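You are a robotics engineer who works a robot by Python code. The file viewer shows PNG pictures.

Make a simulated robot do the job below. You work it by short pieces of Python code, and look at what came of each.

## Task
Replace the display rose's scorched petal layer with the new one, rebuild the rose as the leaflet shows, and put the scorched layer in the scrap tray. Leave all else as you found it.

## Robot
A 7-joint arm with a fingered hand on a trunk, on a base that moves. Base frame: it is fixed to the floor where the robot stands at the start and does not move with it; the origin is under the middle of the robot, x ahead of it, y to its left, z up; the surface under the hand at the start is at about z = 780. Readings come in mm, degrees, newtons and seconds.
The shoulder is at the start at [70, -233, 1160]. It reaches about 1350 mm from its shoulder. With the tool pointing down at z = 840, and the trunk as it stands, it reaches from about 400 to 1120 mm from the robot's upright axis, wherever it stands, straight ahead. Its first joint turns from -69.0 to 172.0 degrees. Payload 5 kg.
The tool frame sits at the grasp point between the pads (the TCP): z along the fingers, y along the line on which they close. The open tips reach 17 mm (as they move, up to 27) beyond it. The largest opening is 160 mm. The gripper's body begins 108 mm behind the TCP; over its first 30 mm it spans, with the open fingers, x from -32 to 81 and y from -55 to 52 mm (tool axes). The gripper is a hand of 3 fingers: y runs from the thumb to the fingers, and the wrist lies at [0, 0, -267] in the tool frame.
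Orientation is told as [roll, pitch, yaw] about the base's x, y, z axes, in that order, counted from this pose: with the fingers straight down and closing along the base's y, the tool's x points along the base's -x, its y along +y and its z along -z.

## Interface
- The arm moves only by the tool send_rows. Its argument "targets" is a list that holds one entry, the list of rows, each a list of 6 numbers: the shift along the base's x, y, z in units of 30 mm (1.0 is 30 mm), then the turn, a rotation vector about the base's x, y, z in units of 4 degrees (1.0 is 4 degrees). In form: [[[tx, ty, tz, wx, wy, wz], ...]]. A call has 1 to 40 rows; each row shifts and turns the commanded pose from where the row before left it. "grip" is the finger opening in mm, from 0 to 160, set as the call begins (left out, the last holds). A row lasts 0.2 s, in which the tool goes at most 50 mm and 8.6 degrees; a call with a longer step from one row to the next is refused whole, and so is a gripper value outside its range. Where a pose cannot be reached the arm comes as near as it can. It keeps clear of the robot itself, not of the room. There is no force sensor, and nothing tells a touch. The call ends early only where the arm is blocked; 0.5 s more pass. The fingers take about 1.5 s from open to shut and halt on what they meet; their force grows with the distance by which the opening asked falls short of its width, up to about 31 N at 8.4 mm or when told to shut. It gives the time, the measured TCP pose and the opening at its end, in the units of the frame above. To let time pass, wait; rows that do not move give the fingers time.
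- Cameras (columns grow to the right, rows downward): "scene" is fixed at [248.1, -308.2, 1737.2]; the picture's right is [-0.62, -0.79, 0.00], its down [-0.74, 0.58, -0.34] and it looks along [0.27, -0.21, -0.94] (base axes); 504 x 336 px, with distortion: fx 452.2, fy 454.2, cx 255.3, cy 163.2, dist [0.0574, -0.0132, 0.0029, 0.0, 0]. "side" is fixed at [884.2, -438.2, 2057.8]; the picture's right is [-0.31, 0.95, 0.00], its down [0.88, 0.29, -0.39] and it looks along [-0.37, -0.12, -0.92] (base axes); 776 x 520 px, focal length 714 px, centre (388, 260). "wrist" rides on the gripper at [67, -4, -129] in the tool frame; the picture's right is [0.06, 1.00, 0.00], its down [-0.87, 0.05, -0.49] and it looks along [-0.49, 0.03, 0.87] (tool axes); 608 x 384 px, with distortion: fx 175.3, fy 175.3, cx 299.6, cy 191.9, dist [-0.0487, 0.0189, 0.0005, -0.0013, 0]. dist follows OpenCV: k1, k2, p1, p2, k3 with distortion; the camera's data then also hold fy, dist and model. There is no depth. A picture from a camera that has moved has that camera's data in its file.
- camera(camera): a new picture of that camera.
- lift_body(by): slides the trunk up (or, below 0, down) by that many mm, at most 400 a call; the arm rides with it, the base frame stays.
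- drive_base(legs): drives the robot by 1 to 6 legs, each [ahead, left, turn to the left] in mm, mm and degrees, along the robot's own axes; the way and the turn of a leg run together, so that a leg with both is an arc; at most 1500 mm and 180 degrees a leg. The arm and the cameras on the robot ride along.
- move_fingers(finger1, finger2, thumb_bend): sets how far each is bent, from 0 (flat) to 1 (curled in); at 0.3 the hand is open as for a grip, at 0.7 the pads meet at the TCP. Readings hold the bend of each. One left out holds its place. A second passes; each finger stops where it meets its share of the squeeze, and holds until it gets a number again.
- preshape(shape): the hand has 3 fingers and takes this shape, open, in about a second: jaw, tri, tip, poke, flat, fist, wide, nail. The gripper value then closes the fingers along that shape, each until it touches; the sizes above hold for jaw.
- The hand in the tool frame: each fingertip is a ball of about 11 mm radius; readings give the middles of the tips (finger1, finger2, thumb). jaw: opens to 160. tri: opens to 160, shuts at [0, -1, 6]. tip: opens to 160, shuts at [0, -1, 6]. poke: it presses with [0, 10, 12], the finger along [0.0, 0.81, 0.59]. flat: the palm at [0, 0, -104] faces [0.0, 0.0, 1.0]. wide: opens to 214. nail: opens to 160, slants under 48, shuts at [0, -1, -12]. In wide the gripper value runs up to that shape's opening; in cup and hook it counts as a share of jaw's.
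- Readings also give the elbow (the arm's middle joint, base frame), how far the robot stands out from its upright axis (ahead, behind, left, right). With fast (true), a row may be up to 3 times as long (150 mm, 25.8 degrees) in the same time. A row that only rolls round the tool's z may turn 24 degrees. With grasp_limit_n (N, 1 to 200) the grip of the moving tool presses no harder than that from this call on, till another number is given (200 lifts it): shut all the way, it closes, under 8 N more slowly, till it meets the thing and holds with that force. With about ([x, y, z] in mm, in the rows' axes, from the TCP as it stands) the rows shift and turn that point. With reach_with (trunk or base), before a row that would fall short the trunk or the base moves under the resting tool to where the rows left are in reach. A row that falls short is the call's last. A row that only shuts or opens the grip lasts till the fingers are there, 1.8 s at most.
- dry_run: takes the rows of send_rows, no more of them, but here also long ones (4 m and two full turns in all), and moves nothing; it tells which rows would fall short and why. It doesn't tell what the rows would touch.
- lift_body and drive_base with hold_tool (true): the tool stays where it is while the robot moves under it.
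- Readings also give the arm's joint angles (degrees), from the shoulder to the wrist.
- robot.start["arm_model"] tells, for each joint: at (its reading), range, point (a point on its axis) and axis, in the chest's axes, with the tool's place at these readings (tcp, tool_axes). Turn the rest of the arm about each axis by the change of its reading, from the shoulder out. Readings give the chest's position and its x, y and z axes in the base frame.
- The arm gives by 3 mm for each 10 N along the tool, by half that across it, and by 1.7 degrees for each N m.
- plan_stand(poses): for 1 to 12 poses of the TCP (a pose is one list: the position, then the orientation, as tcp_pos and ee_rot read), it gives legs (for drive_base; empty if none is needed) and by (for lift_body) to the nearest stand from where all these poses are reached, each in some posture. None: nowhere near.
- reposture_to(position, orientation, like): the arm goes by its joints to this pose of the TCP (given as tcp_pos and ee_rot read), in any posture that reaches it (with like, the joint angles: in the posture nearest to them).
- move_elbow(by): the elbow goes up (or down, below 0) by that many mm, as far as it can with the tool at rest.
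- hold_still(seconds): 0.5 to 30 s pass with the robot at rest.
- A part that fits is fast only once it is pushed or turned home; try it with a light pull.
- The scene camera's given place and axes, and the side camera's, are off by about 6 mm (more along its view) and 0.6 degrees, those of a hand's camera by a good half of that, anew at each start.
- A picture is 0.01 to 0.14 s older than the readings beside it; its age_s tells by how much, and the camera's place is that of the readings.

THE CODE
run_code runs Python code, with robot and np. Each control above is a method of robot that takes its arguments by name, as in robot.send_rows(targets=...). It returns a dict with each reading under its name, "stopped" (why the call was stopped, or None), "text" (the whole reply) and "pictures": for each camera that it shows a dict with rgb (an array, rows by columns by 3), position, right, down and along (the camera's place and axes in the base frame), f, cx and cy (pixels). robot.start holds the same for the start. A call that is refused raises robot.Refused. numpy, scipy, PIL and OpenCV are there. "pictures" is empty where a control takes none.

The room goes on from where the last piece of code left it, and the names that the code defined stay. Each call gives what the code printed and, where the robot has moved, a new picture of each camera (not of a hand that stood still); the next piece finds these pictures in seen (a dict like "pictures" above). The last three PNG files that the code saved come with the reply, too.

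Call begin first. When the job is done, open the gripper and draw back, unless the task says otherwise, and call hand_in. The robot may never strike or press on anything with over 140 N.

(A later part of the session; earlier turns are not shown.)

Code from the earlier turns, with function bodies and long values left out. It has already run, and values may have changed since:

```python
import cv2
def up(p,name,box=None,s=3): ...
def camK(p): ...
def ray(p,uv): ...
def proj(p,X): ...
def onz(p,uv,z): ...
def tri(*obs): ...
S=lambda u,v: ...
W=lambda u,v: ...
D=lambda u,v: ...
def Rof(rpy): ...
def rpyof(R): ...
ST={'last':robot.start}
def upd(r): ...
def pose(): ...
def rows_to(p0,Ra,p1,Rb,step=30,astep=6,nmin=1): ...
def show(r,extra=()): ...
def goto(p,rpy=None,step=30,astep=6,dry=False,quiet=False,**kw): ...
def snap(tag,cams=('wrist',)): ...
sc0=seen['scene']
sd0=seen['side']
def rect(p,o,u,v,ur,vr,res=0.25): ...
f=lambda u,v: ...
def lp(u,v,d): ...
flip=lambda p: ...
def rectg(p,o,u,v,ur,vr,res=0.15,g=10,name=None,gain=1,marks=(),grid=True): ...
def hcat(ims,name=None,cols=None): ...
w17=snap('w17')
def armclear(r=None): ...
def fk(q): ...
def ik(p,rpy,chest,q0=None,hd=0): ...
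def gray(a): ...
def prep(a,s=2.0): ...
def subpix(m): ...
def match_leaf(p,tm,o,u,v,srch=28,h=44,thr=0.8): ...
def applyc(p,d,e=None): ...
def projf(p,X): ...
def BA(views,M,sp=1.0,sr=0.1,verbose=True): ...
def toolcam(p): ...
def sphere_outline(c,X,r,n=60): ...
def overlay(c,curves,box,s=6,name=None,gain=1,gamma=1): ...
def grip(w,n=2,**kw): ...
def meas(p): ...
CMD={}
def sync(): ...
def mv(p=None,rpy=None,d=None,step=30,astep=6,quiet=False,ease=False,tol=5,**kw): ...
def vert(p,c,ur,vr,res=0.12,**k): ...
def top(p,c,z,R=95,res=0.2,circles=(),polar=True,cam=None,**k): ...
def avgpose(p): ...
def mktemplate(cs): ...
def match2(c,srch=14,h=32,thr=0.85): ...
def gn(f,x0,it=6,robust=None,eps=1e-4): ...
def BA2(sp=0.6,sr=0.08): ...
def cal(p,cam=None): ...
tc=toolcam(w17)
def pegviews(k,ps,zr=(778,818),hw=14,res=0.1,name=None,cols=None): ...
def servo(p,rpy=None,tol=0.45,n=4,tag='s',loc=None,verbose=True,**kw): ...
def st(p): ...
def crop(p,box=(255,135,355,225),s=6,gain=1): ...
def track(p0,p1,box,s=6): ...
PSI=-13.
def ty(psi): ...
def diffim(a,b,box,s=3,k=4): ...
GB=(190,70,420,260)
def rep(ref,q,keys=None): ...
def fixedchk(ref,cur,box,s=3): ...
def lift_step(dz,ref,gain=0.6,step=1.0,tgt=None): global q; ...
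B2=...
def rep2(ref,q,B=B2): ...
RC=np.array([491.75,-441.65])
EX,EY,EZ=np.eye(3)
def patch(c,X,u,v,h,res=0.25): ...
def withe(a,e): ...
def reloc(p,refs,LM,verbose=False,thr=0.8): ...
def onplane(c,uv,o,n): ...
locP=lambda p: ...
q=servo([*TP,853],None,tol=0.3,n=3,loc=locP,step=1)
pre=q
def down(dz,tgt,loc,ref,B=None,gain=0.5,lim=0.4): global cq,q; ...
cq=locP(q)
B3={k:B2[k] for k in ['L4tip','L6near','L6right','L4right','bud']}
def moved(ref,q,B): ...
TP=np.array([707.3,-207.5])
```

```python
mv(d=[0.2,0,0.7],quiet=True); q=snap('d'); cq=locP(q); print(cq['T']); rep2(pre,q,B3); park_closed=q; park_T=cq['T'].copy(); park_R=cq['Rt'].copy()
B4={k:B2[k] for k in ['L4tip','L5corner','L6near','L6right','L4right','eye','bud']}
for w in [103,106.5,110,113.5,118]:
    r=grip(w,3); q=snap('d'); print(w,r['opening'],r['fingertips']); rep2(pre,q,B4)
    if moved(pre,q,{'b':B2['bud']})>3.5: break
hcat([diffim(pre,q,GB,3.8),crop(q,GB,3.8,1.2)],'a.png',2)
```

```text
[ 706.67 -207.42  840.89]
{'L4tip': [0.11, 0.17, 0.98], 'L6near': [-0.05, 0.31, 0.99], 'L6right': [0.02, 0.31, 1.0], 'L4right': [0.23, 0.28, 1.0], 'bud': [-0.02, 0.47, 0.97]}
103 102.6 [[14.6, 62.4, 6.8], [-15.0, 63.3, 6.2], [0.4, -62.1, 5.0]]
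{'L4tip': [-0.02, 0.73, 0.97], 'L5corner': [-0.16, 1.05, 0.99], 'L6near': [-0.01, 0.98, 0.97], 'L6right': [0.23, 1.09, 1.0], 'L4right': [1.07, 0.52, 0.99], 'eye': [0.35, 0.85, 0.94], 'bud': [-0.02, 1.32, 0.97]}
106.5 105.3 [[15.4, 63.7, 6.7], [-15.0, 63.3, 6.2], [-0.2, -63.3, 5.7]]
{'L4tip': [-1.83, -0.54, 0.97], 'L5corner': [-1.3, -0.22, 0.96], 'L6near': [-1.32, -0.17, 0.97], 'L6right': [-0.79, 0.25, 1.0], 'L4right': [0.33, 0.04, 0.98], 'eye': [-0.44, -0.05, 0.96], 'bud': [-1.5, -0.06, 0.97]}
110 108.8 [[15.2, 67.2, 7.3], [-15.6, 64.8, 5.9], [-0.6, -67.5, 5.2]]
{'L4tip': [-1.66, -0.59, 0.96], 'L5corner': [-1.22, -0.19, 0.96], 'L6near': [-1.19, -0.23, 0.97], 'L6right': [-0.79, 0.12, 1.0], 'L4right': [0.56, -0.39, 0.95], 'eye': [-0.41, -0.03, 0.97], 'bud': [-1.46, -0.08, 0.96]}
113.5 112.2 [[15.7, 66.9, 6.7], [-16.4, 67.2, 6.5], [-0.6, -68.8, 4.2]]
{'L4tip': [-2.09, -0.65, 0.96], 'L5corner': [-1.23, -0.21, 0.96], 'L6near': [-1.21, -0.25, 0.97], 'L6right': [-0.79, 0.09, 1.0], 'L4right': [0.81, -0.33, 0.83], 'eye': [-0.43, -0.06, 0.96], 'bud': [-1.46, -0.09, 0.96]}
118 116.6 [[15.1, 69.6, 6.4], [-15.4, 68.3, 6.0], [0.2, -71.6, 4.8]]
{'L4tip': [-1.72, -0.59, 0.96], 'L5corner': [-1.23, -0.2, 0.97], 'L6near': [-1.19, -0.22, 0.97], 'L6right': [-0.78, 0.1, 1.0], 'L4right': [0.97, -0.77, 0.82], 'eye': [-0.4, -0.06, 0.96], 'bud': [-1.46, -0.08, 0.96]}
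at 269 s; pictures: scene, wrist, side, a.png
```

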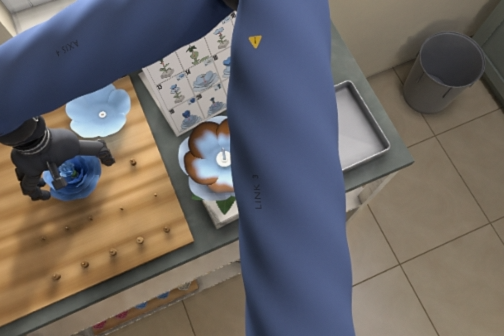

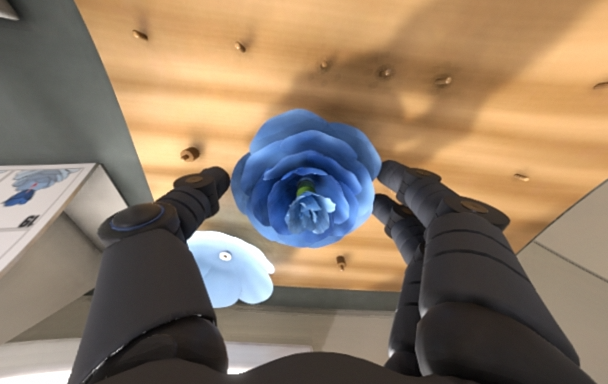

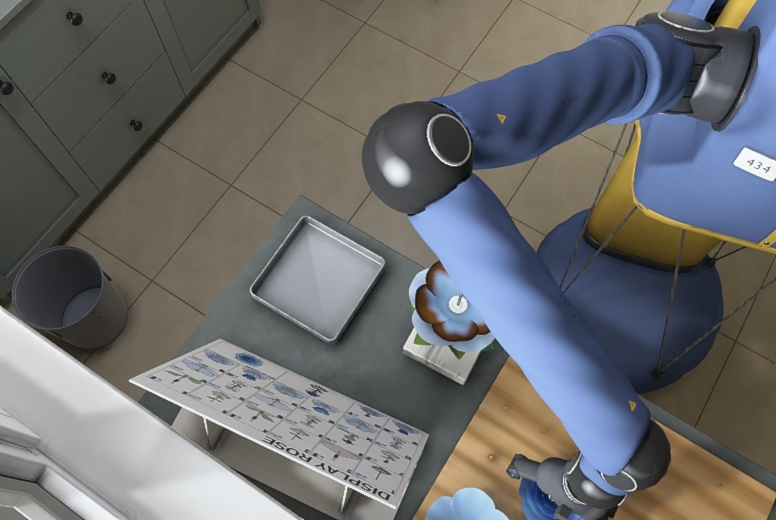

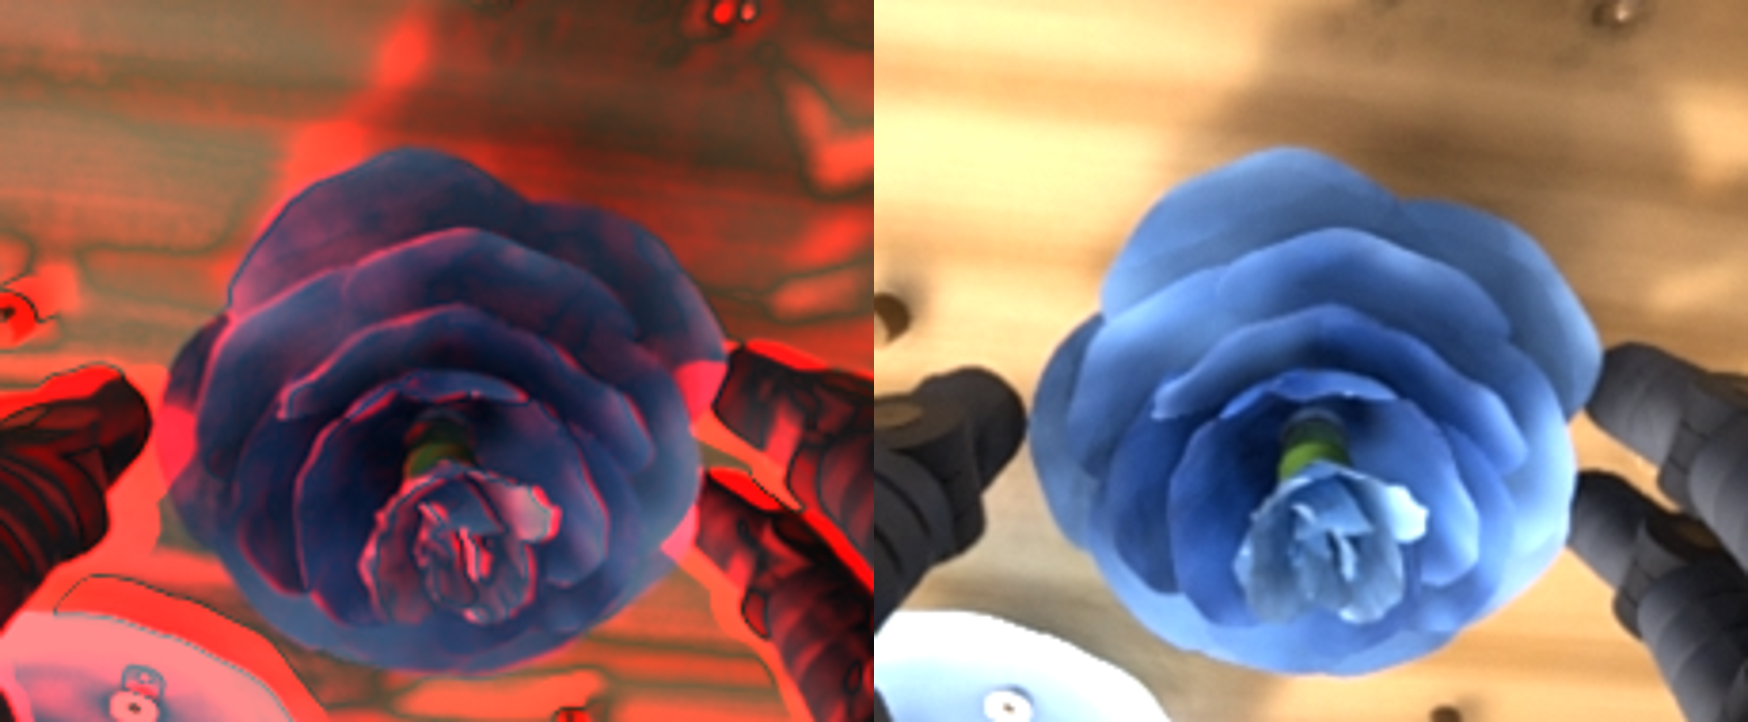

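```python
park_open=q
r=grip(140,4); park_wide=snap('pw')
mv(d=[0,0,20],step=5,quiet=True); park_up=snap('pu')
mv(d=[0,0,90],step=15); park_up2=snap('pu2')
mv([640,-260,1150],[0,0,0],grip=160)
mv([500,-500,1150],[0,-10,50])
def viewpose(c,yaw,dist,elev,pitch):
    d=np.array([np.cos(np.radians(yaw)),np.sin(np.radians(yaw)),0]); cam=np.array(c)-d*dist*np.cos(np.radians(elev))+EZ*dist*np.sin(np.radians(elev))
    return cam-Rof([0,pitch,yaw])@tc['position']
tc=toolcam(w17)
WV=[]
for dist,el,pt in [(185,35,-40),(205,20,-45)]:
    T=viewpose([*RC,987],76,dist,el,pt); print(T)
    mv(T,[0,pt,76],step=20); WV.append(snap('wv'))
hcat([vert(p_,RC,(-40,40),(965,1040),0.085,g=5,gain=0.9)[0] for p_ in WV],'a.png')
```

```text
t 273.9 cmd [ 706.44 -208.45  950.48] err [ 0.66  1.45 -1.18] [ 0.29  0.13 -0.32] open 139.4 J [-48.4, 146.2, 49.8, 113.7, -63.8, 24.7, 86.6]
t 276.0 cmd [ 640. -260. 1150.] err [ 2.6 -1.3 -1.8] [ 0.5 -0.2 -0.1] open 160.0 J [-30.0, 141.1, 50.9, 114.5, -75.4, 41.0, 65.3]
t 278.5 cmd [ 500. -500. 1150.] err [ 0.3  0.8 -0.7] [0.41 0.17 0.07] open 160.0 J [12.2, 128.1, 4.7, 124.1, -68.5, 42.9, -6.7]
[ 480.06 -463.38 1041.24]
t 280.4 cmd [ 480.06 -463.38 1041.24] err [ 0.44 -0.12  1.06] [0.15 0.2  0.29] open 160.0 J [41.1, 110.1, -31.4, 126.7, -54.8, 46.3, -31.6]
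[ 471.1  -499.33 1016.56]
t 281.5 cmd [ 471.1  -499.33 1016.56] err [0.2  1.23 0.64] [-0.13  0.32  0.18] open 160.0 J [44.0, 113.1, -42.7, 123.6, -48.5, 49.7, -37.1]
at 281 s; pictures: scene, wrist, side, a.png
```

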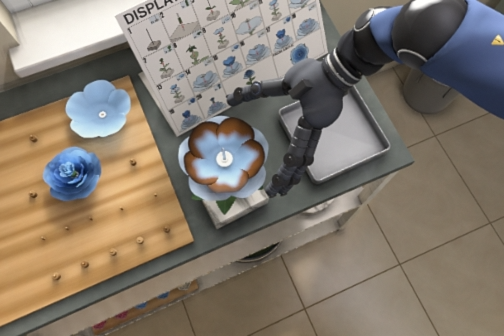

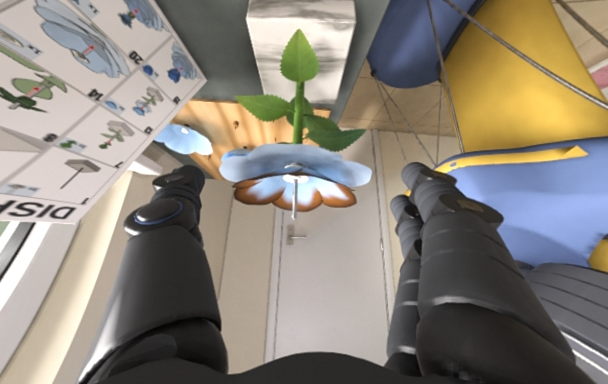

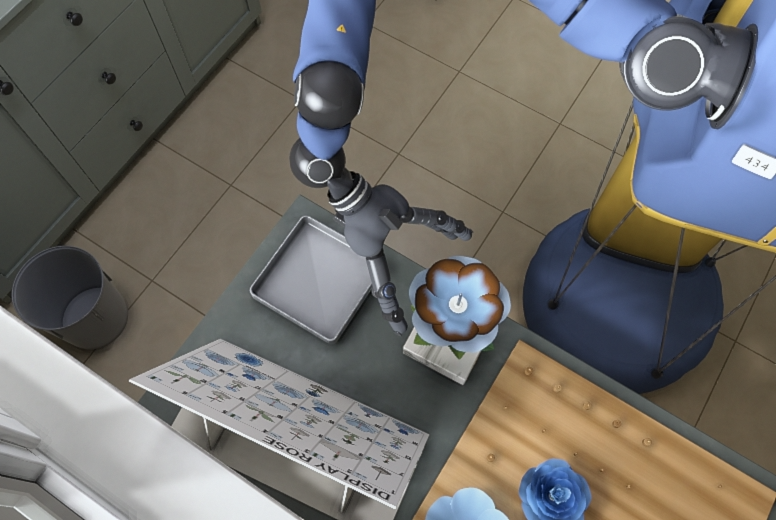

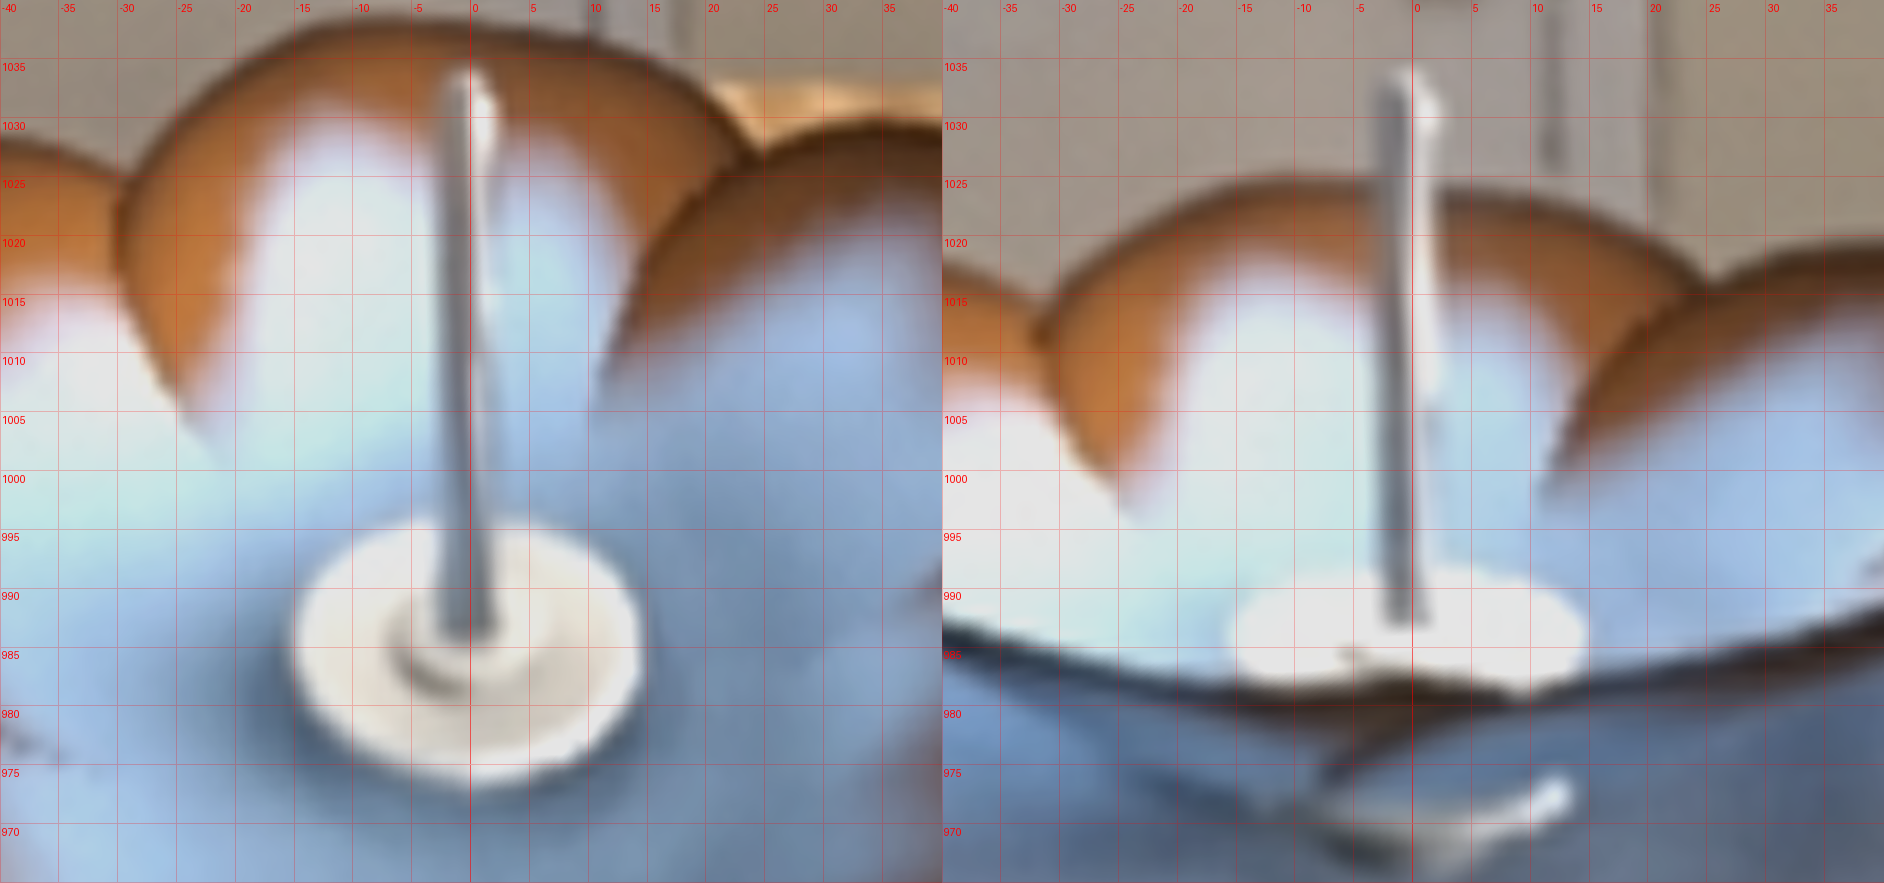

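```python
RC=np.array([491.6,-441.6])
mv([480,-480,1100],[0,-25,60],step=20)
mv([*RC,1110],[0,0,PSI],grip=28)
ovS=snap('ovS')
p=servo([*RC,1050],[0,0,PSI],n=2,step=15); st(p)
p=servo([*RC,1012],[0,0,PSI],n=2,step=8); st(p); wa0=p
WB=(200,90,410,250)
hcat([crop(p,WB,6)],'a.png')
```

```text
t 283.0 cmd [ 480. -480. 1100.] err [0.7 1.4 0.7] [-0.03  0.54  0.01] open 160.0 J [29.4, 115.7, -9.7, 129.1, -64.3, 40.6, -13.6]
t 286.0 cmd [ 491.6 -441.6 1110. ] err [-0.1  1.1  1.6] [ 0.24  0.15 -0.  ] open 29.4 J [0.9, 133.2, 14.6, 130.0, -67.7, 40.6, 66.7]
  at [ 492.57 -440.2  1111.47] [  0.18   0.13 -12.9 ] e [ -0.97  -1.4  -61.47] nm 54
  at [ 490.92 -441.56 1048.22] [ -0.03   0.12 -13.55] e [ 0.68 -0.04  1.78] nm 48
  at [ 491.74 -441.43 1050.6 ] [  0.04   0.06 -12.93] e [-0.14 -0.17 -0.6 ] nm 48
[ 491.74 -441.43 1050.6 ] [  0.04   0.06 -12.93] nm 48 open 29.4 [[15.2, 23.8, 5.3], [-15.4, 25.0, 6.8], [-0.7, -26.7, 4.7]] [0.63, 0.63, 0.63]
  at [ 491.74 -441.43 1050.6 ] [  0.04   0.06 -12.93] e [ -0.14  -0.17 -38.6 ] nm 48
  at [ 491.85 -442.29 1012.28] [  0.03   0.13 -12.97] e [-0.25  0.69 -0.28] nm 31
  at [ 491.93 -441.44 1011.59] [  0.02   0.1  -12.99] e [-0.33 -0.16  0.41] nm 31
[ 491.93 -441.44 1011.59] [  0.02   0.1  -12.99] nm 31 open 29.4 [[15.2, 23.8, 5.3], [-15.4, 25.0, 6.8], [-0.7, -26.7, 4.7]] [0.63, 0.63, 0.63]
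at 290 s; pictures: scene, wrist, side, a.png
```

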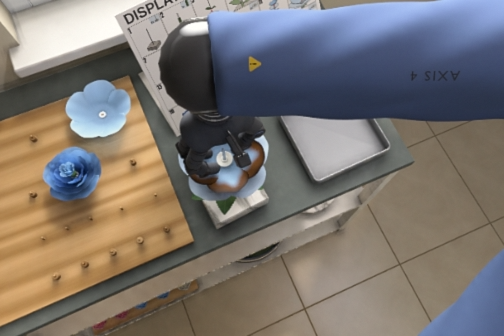

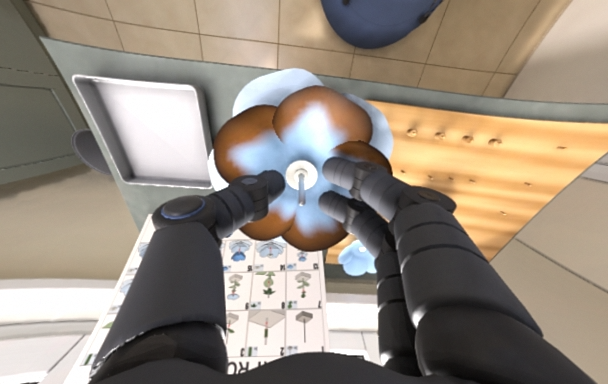

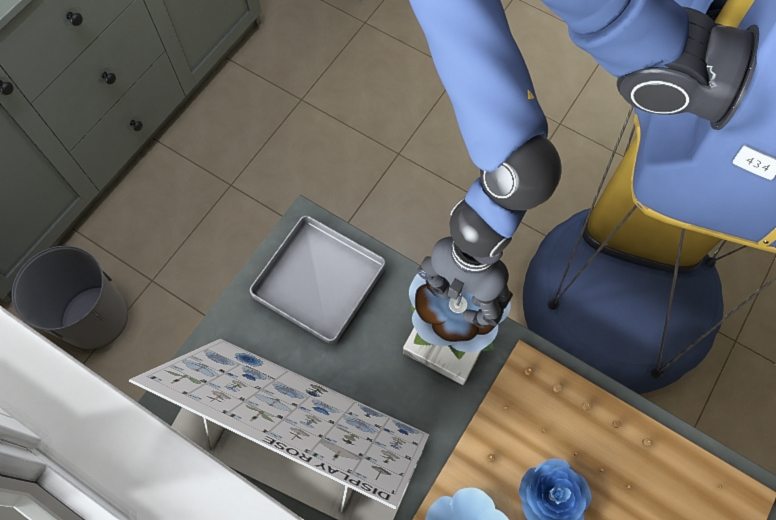

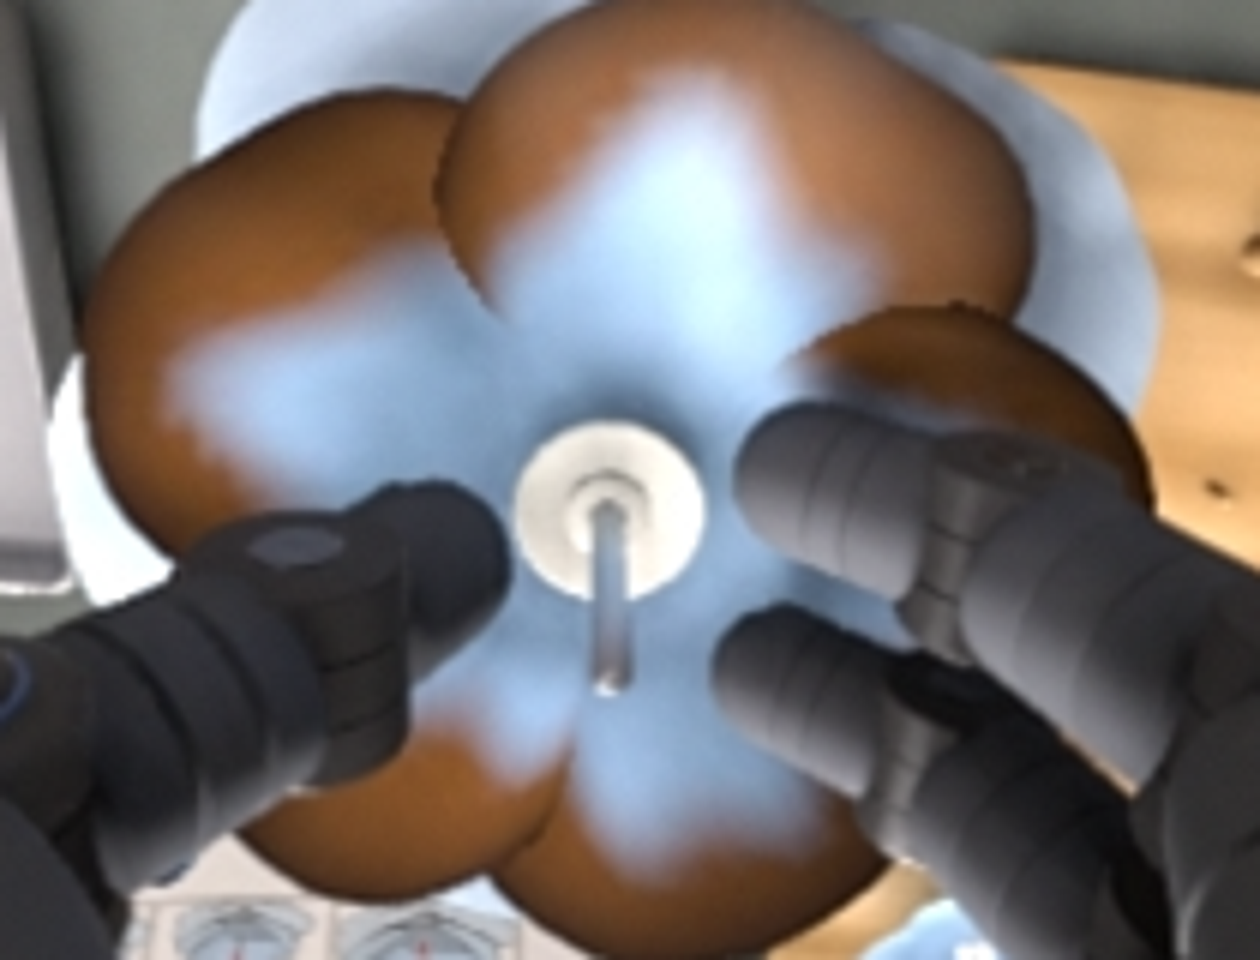

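```python
def wtrack(ca,cb,X,h=10):
    t=patch(ca,X,-EY,EX,h+4)[16:-16,16:-16]; s=patch(cb,X,-EY,EX,h+4)
    r=subpix(cv2.matchTemplate(s,t,cv2.TM_CCOEFF_NORMED))
    return None if r is None else np.array([(16-r[1])*0.25,-(r[0]-16)*0.25]).round(2).tolist()
ca=cal(wa0); F1=onz(ca,(277,107),1000); F2=onz(ca,(369,144),1000); F3=np.array([*RC,986.])
q=wa0; cq=ca; print(CMD['p']-cq['T'])
mv(d=[0,0,-4],quiet=True)
t0=ST['last']['fingertips']
for i in range(8):
    down(1.5,RC,cal,None); print('      ',wtrack(ca,cq,F1),wtrack(ca,cq,F2))
    if ST['last']['fingertips']!=t0 or (CMD['p']-cq['T'])[2]<-1.5: break
hcat([crop(q,WB,6)],'a.png')
```

```text
[-1.01 -1.08 -0.15]
[ 491.94 -441.19 1005.36] [  0.06   0.06 -13.02] nm 28 cmd-meas [-1.19 -1.41  0.58] 29.4 [[15.2, 23.8, 5.3], [-15.4, 25.0, 6.8], [-0.7, -26.7, 4.7]]
       [0.6899999976158142, 0.25] [0.47999998927116394, 0.4300000071525574]
[ 492.23 -440.68 1005.  ] [  0.06   0.07 -13.03] nm 27 cmd-meas [-1.65 -2.13 -0.56] 28.5 [[15.2, 23.8, 5.3], [-14.5, 23.8, 5.8], [-0.7, -26.7, 4.7]]
       [0.550000011920929, 1.559999942779541] [0.800000011920929, 0.6899999976158142]
at 292 s; pictures: scene, wrist, side, a.png
```

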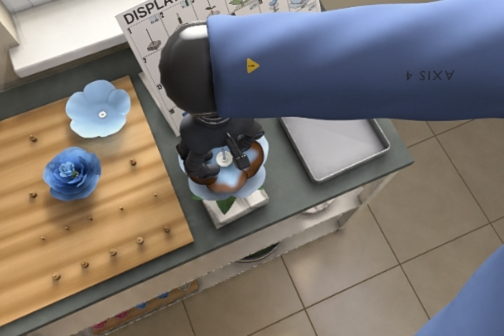

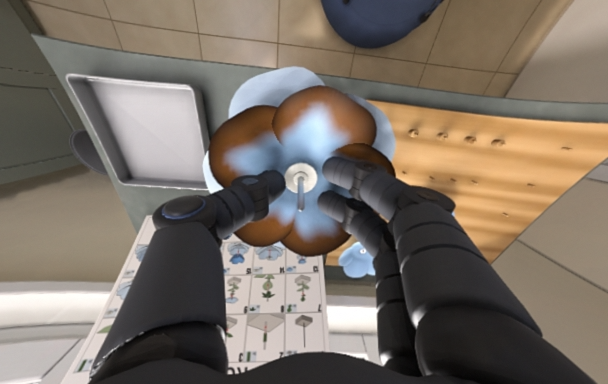

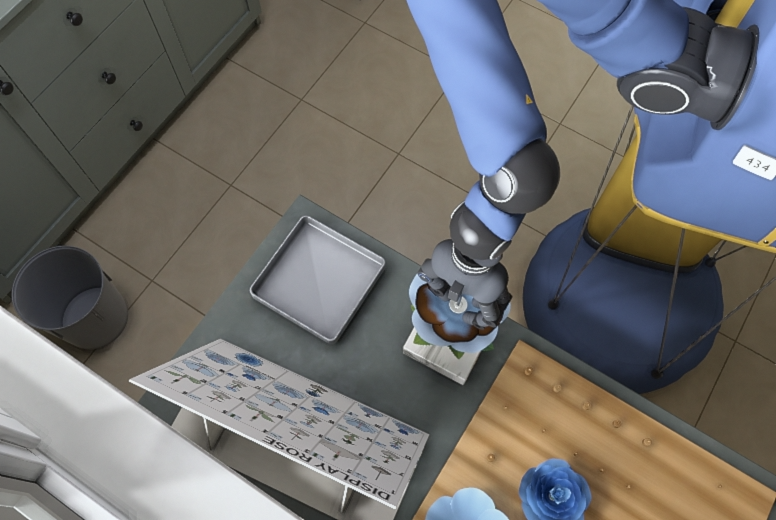

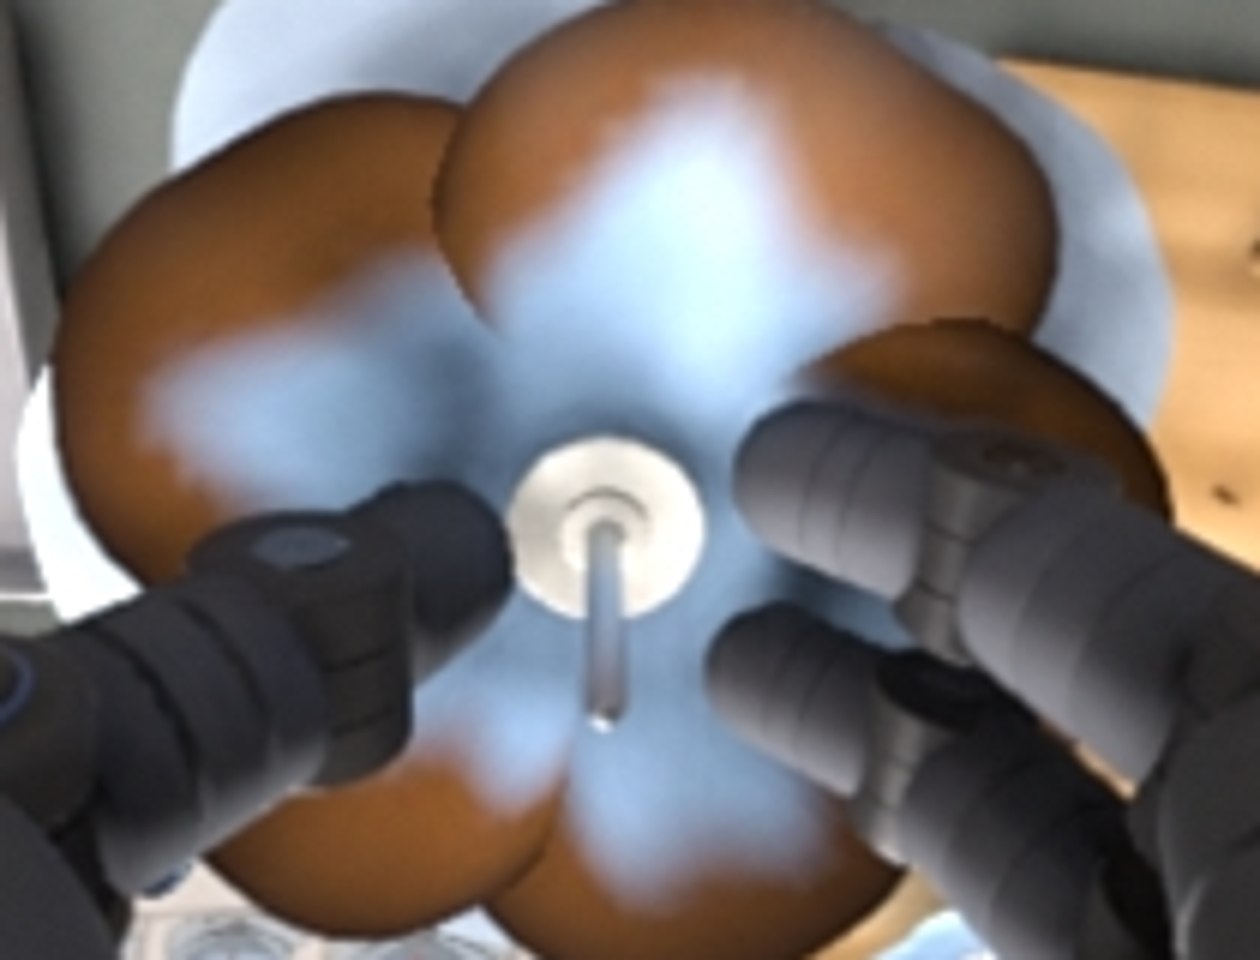

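```python
ims=[]
WB2=(250,135,370,230)
for w,dz in [(24,1.2),(20,1.2),(16,1.0)]:
    grip(w,3,grasp_limit_n=5); down(dz,RC,cal,None); print('      ',wtrack(ca,cq,F1),wtrack(ca,cq,F2),wtrack(ca,cq,F3+[-8,0,0],8)); ims.append(crop(q,WB2,5))
hcat(ims,'a.png')
```

```text
[ 491.99 -440.97 1004.12] [  0.02   0.02 -12.99] nm 30 cmd-meas [-1.73 -2.24 -0.88] 24.0 [[15.2, 21.7, 5.9], [-15.0, 21.8, 6.2], [0.0, -23.7, 4.7]]
       [0.5099999904632568, 0.5299999713897705] [-0.6000000238418579, 0.009999999776482582] [0.20000000298023224, 0.15000000596046448]
[ 491.5 -441.3 1003.4] [  0.03   0.01 -12.99] nm 30 cmd-meas [-1.42 -2.22 -1.37] 19.5 [[15.0, 19.9, 6.1], [-14.6, 19.5, 6.1], [-0.5, -21.6, 5.3]]
       [0.30000001192092896, -0.6499999761581421] [-1.4800000190734863, -0.36000001430511475] [-0.07000000029802322, 0.05000000074505806]
[ 491.53 -442.35 1002.2 ] [  0.05   0.04 -12.93] nm 32 cmd-meas [-1.4  -1.32 -1.16] 15.2 [[14.6, 17.7, 5.9], [-15.4, 19.3, 5.8], [0.1, -20.0, 4.5]]
       [0.7200000286102295, -3.180000066757202] [-2.380000114440918, -2.0] [0.03999999910593033, -0.5099999904632568]
at 297 s; pictures: scene, wrist, side, a.png
```

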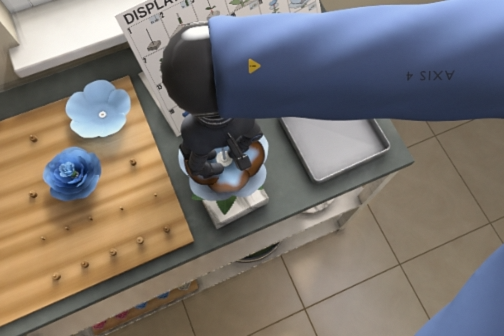

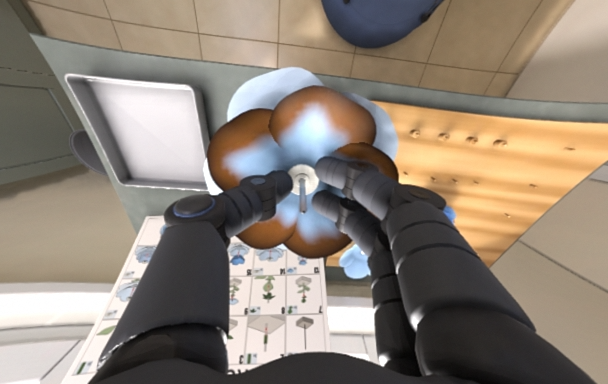

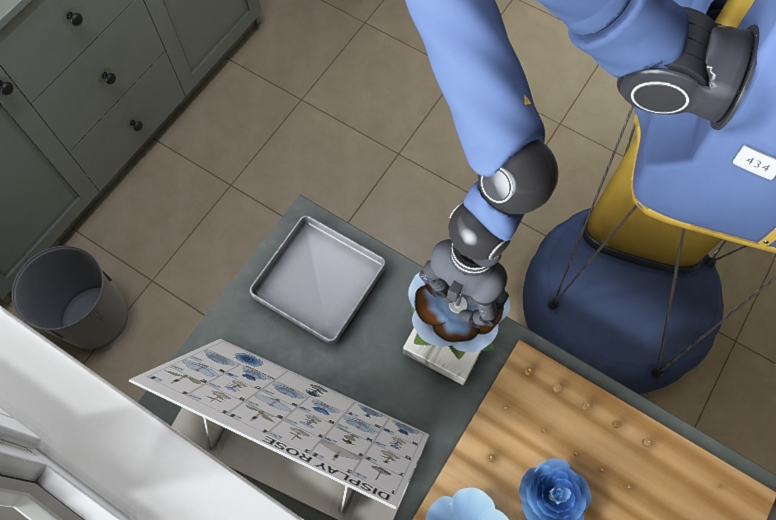

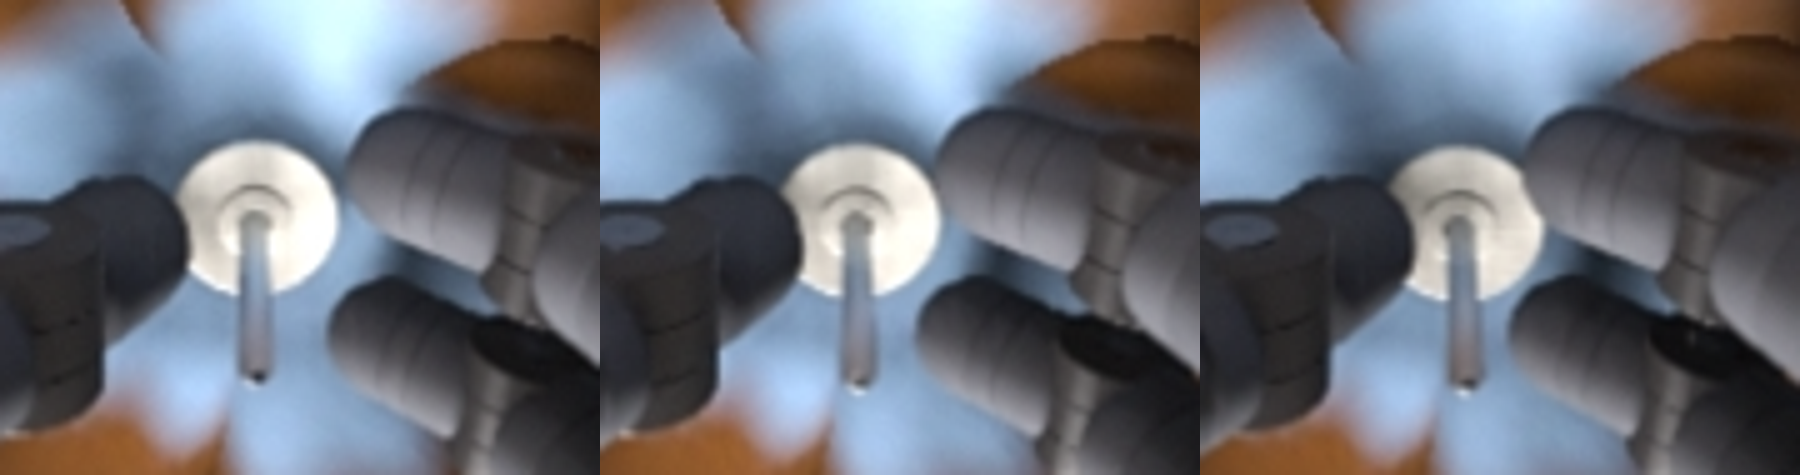

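```python
ims=[]
for w,dz in [(12,0.7),(8,0.3),(0,0)]:
    grip(w,4,grasp_limit_n=5)
    if dz: down(dz,RC,cal,None)
    else: q=snap('d'); cq=cal(q); st(q)
    print('      ',wtrack(ca,cq,F3+[-8,0,0],8)); ims.append(crop(q,WB2,5))
hcat(ims,'a.png'); wg=q
```

```text
[ 491.36 -442.31 1001.46] [  0.05   0.02 -12.94] nm 30 cmd-meas [-1.2  -0.99 -1.12] 11.7 [[14.8, 15.0, 6.1], [-15.4, 13.8, 5.9], [0.1, -14.4, 4.1]]
       [-0.7699999809265137, -0.0]
[ 491.21 -442.12 1001.25] [  0.01   0.01 -12.94] nm 30 cmd-meas [-0.93 -0.82 -1.21] 8.6 [[15.1, 12.8, 5.7], [-15.2, 12.3, 5.2], [-0.1, -13.4, 4.6]]
       None
[ 490.91 -442.66 1001.27] [  0.     0.05 -12.96] nm 30 open 3.0 [[14.6, 10.6, 5.0], [-15.0, 9.4, 4.3], [-0.5, -13.4, 5.5]] [0.7, 0.71, 0.69]
       [-2.3299999237060547, -3.180000066757202]
at 303 s; pictures: scene, wrist, side, a.png
```

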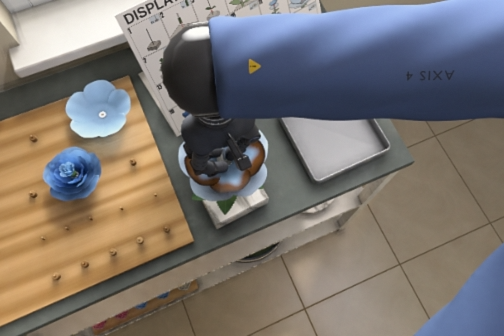

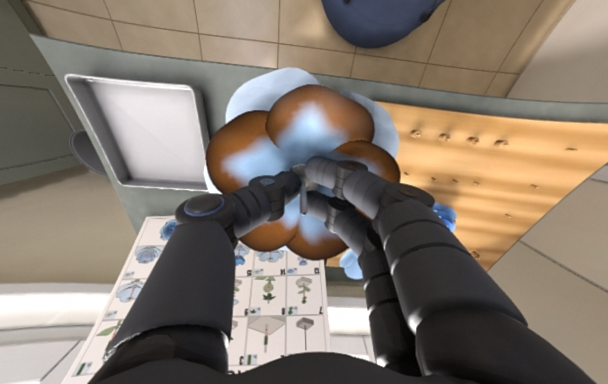

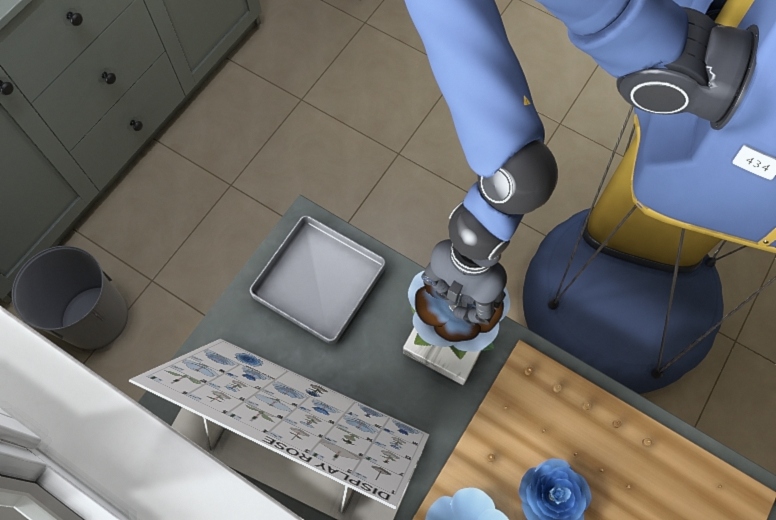

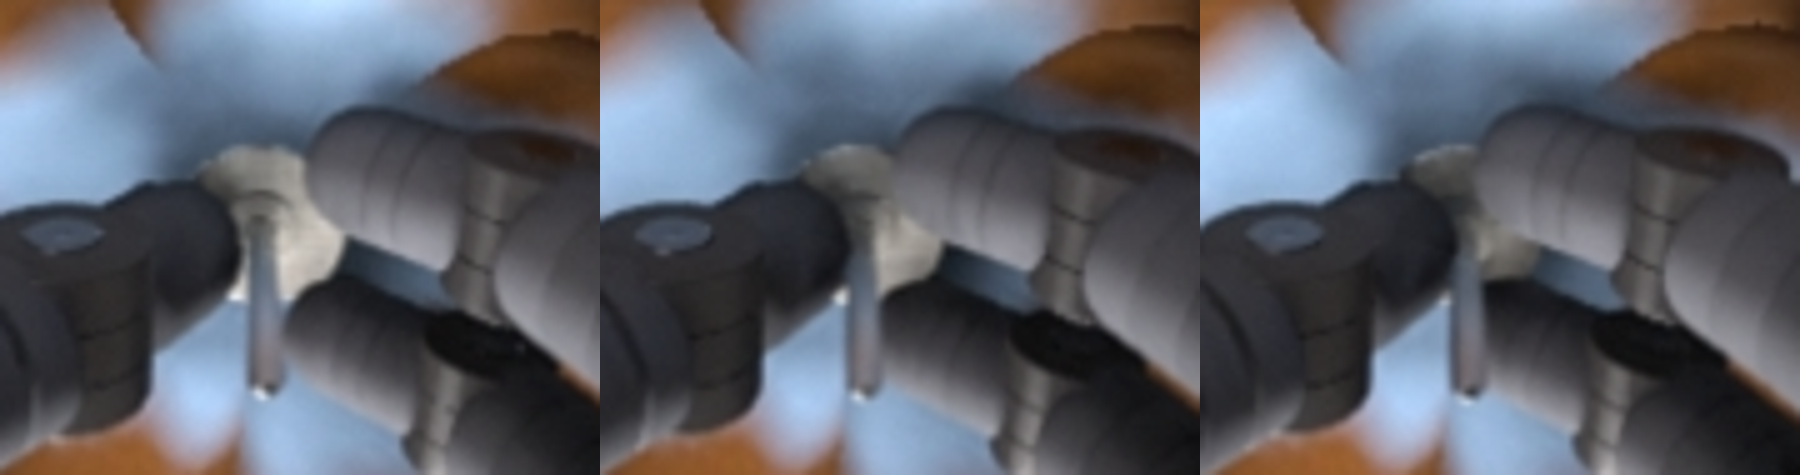

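```python
ims=[crop(wg,WB2,5,1.5)]
for dz in [4,6]:
    down(-dz,RC,cal,None); ims.append(crop(q,WB2,5,1.5))
hcat(ims,'a.png')
```

```text
[ 491.51 -441.72 1002.59] [ -0.04   0.09 -13.02] nm 29 cmd-meas [-0.88 -0.83  1.45] 2.9 [[15.2, 9.7, 5.1], [-15.0, 9.4, 4.3], [0.1, -12.8, 5.0]]
[ 491.28 -441.32 1008.85] [ -0.01   0.11 -12.97] nm 36 cmd-meas [-0.61 -1.17  1.18] 2.8 [[15.2, 9.7, 5.1], [-15.0, 8.9, 5.5], [0.1, -12.8, 5.0]]
at 307 s; pictures: scene, wrist, side, a.png
```

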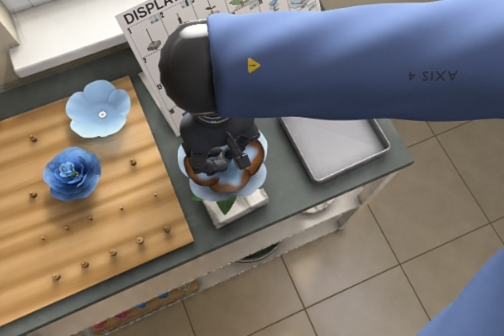

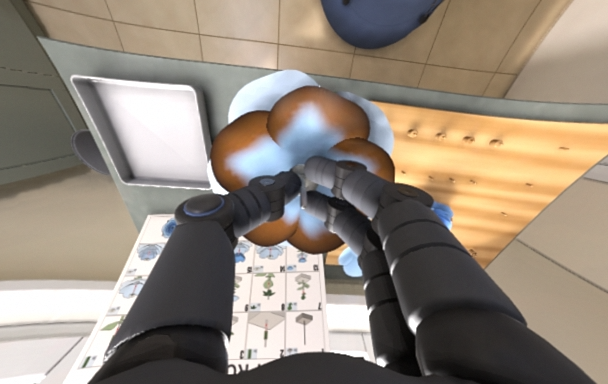

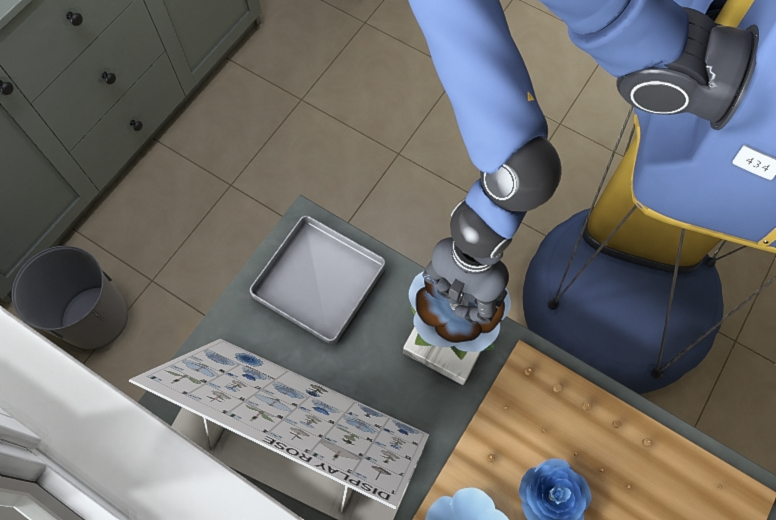

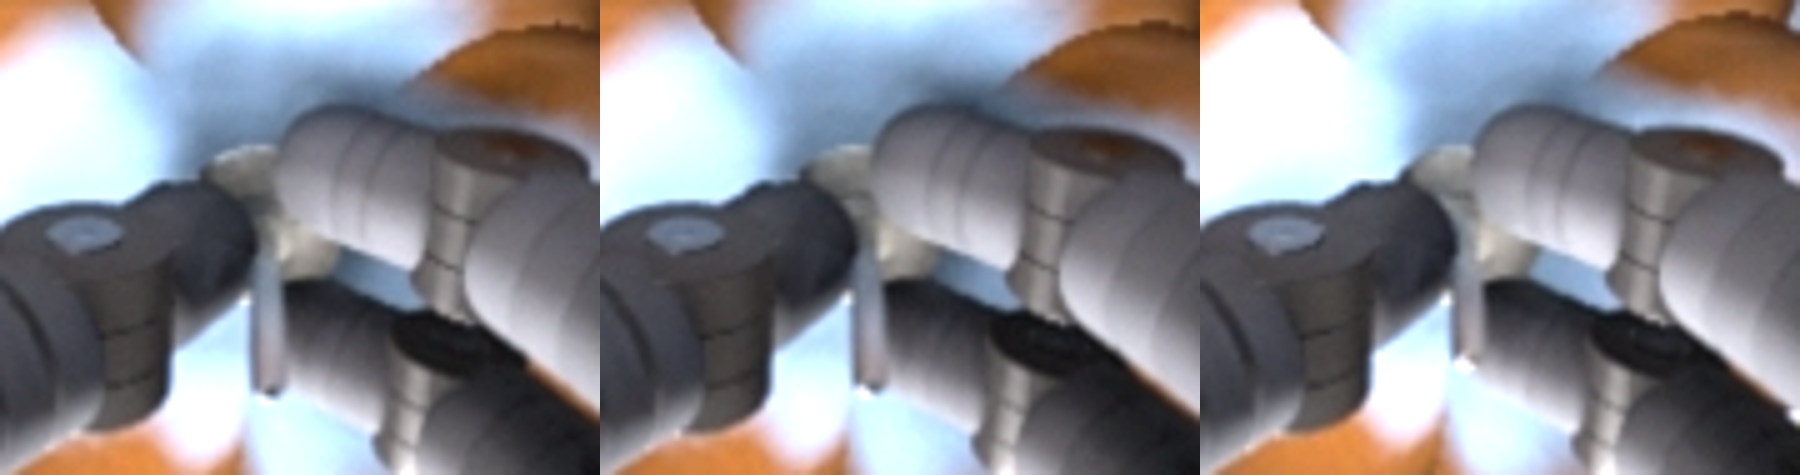

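```python
ims=[]
for dz in [10,10,10,7]:
    e=np.clip((RC-cq['T'][:2])*0.5,-.4,.4)
    mv(d=[e[0],e[1],dz],step=2,quiet=True); q=snap('d'); cq=cal(q); st(q); print('   ',CMD['p']-cq['T']); ims.append(crop(q,(265,145,345,215),7,1.5))
hcat(ims,'a.png',2)
```

```text
!! [ 490.83 -442.63 1020.04] [ 2.17  0.73 -4.74] [ 0.34  0.48 -0.35] time_s: 308.2
tcp_pos: [493.0, -441.9, 1015.3]
ee_rot: [0.0, 0.1, -13.0]
opening: 2.6
shape: jaw
bend: [0.69, 0.7, 0.69]
fingertips: [[15.2, 12.0, 6.3], [-14.1, 9.9, 5.9], [0.1, -12.8, 5.0]]
joint angles: [-5.4, 129.1, 12.6, 134.6, -63.8, 29.9, 71.0]
elbow: [139.5, -661.8, 1514.5]
joints allow a turn about the tool's z of: [100.0, -240.0]
trunk travel left (down, up): [-550.0, 390.0]
robot x, y, heading: [-0.4, -0.9, 0.1]
stands out: [555.0, 280.0, 280.0, 773.0]
chest position: [3.4, -6.6, 1159.1]
chest axes: [[1.0, 0.0001, -0.0025], [0.0, 1.0, 0.0056], [0.0025, -0.0056, 1.0]]
Traceback (most recent call last):
  File "code61", line 5, in <module>
    mv(d=[e[0],e[1],dz],step=2,quiet=True); q=snap('d'); cq=cal(q); st(q); print('   ',CMD['p']-cq['T']); ims.append(crop(q,(265,145,345,215),7,1.5))
    ~~^^^^^^^^^^^^^^^^^^^^^^^^^^^^^^^^^^^^
  File "code19", line 23, in mv
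    print('!!',p1,e,er,r['text']); raise RuntimeError('move not done')
                                   ^^^^^^^^^^^^^^^^^^^^^^^^^^^^^^^^^^^
RuntimeError: move not done
at 308 s; pictures: scene, wrist, side
```

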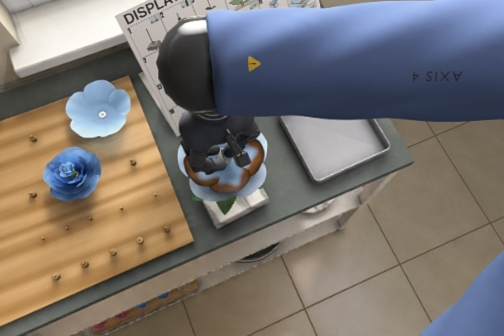

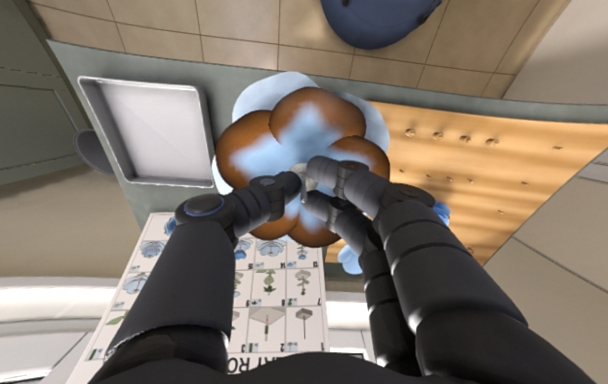

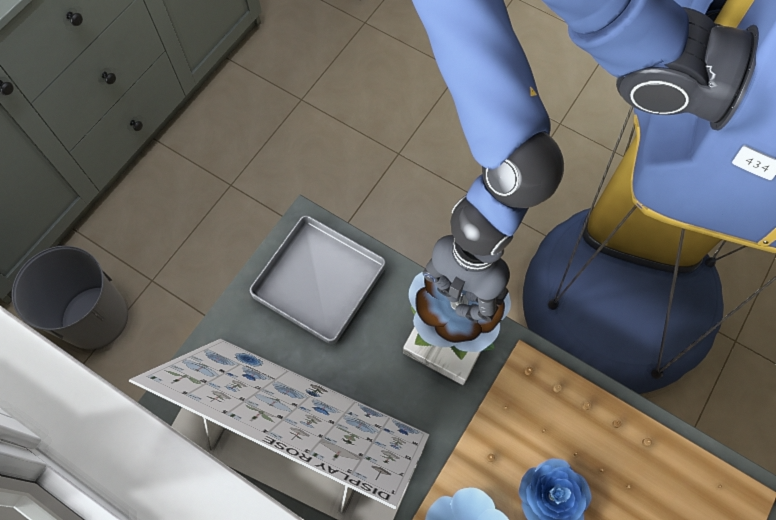

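```python
pp=snap('d',('wrist','scene','side')); q=pp['wrist']; cq=cal(q); st(q)
print('   base',fixedchk(sc0,pp['scene'],(205,205,268,230)),fixedchk(sd0,pp['side'],(402,350,475,388)))
g=lambda p_:{'rgb':(255*(p_['rgb']/255.)**0.6).astype(np.uint8)}
ims=[crop(g(wg),(265,145,345,215),8),crop(g(q),(265,145,345,215),8)]
mv(d=[0,0,-4],step=1,quiet=True,tol=9); q=snap('d'); cq=cal(q); st(q); print(CMD['p']-cq['T']); ims.append(crop(g(q),(265,145,345,215),8))
hcat(ims,'a.png')
```

```text
[ 491.56 -441.23 1016.93] [ -0.06   0.13 -12.98] nm 39 open 2.6 [[15.2, 12.0, 6.3], [-14.1, 9.9, 5.9], [0.1, -12.8, 5.0]] [0.69, 0.7, 0.69]
   base [0.21, 0.03, 0.99] [0.36, -0.05, 0.98]
[ 491.64 -441.1  1016.64] [ -0.06   0.06 -12.99] nm 39 open 2.7 [[15.2, 12.0, 6.3], [-14.1, 9.9, 5.9], [0.1, -12.8, 5.0]] [0.7, 0.7, 0.69]
[-0.81 -1.53 -0.6 ]
at 309 s; pictures: scene, wrist, side, a.png
```

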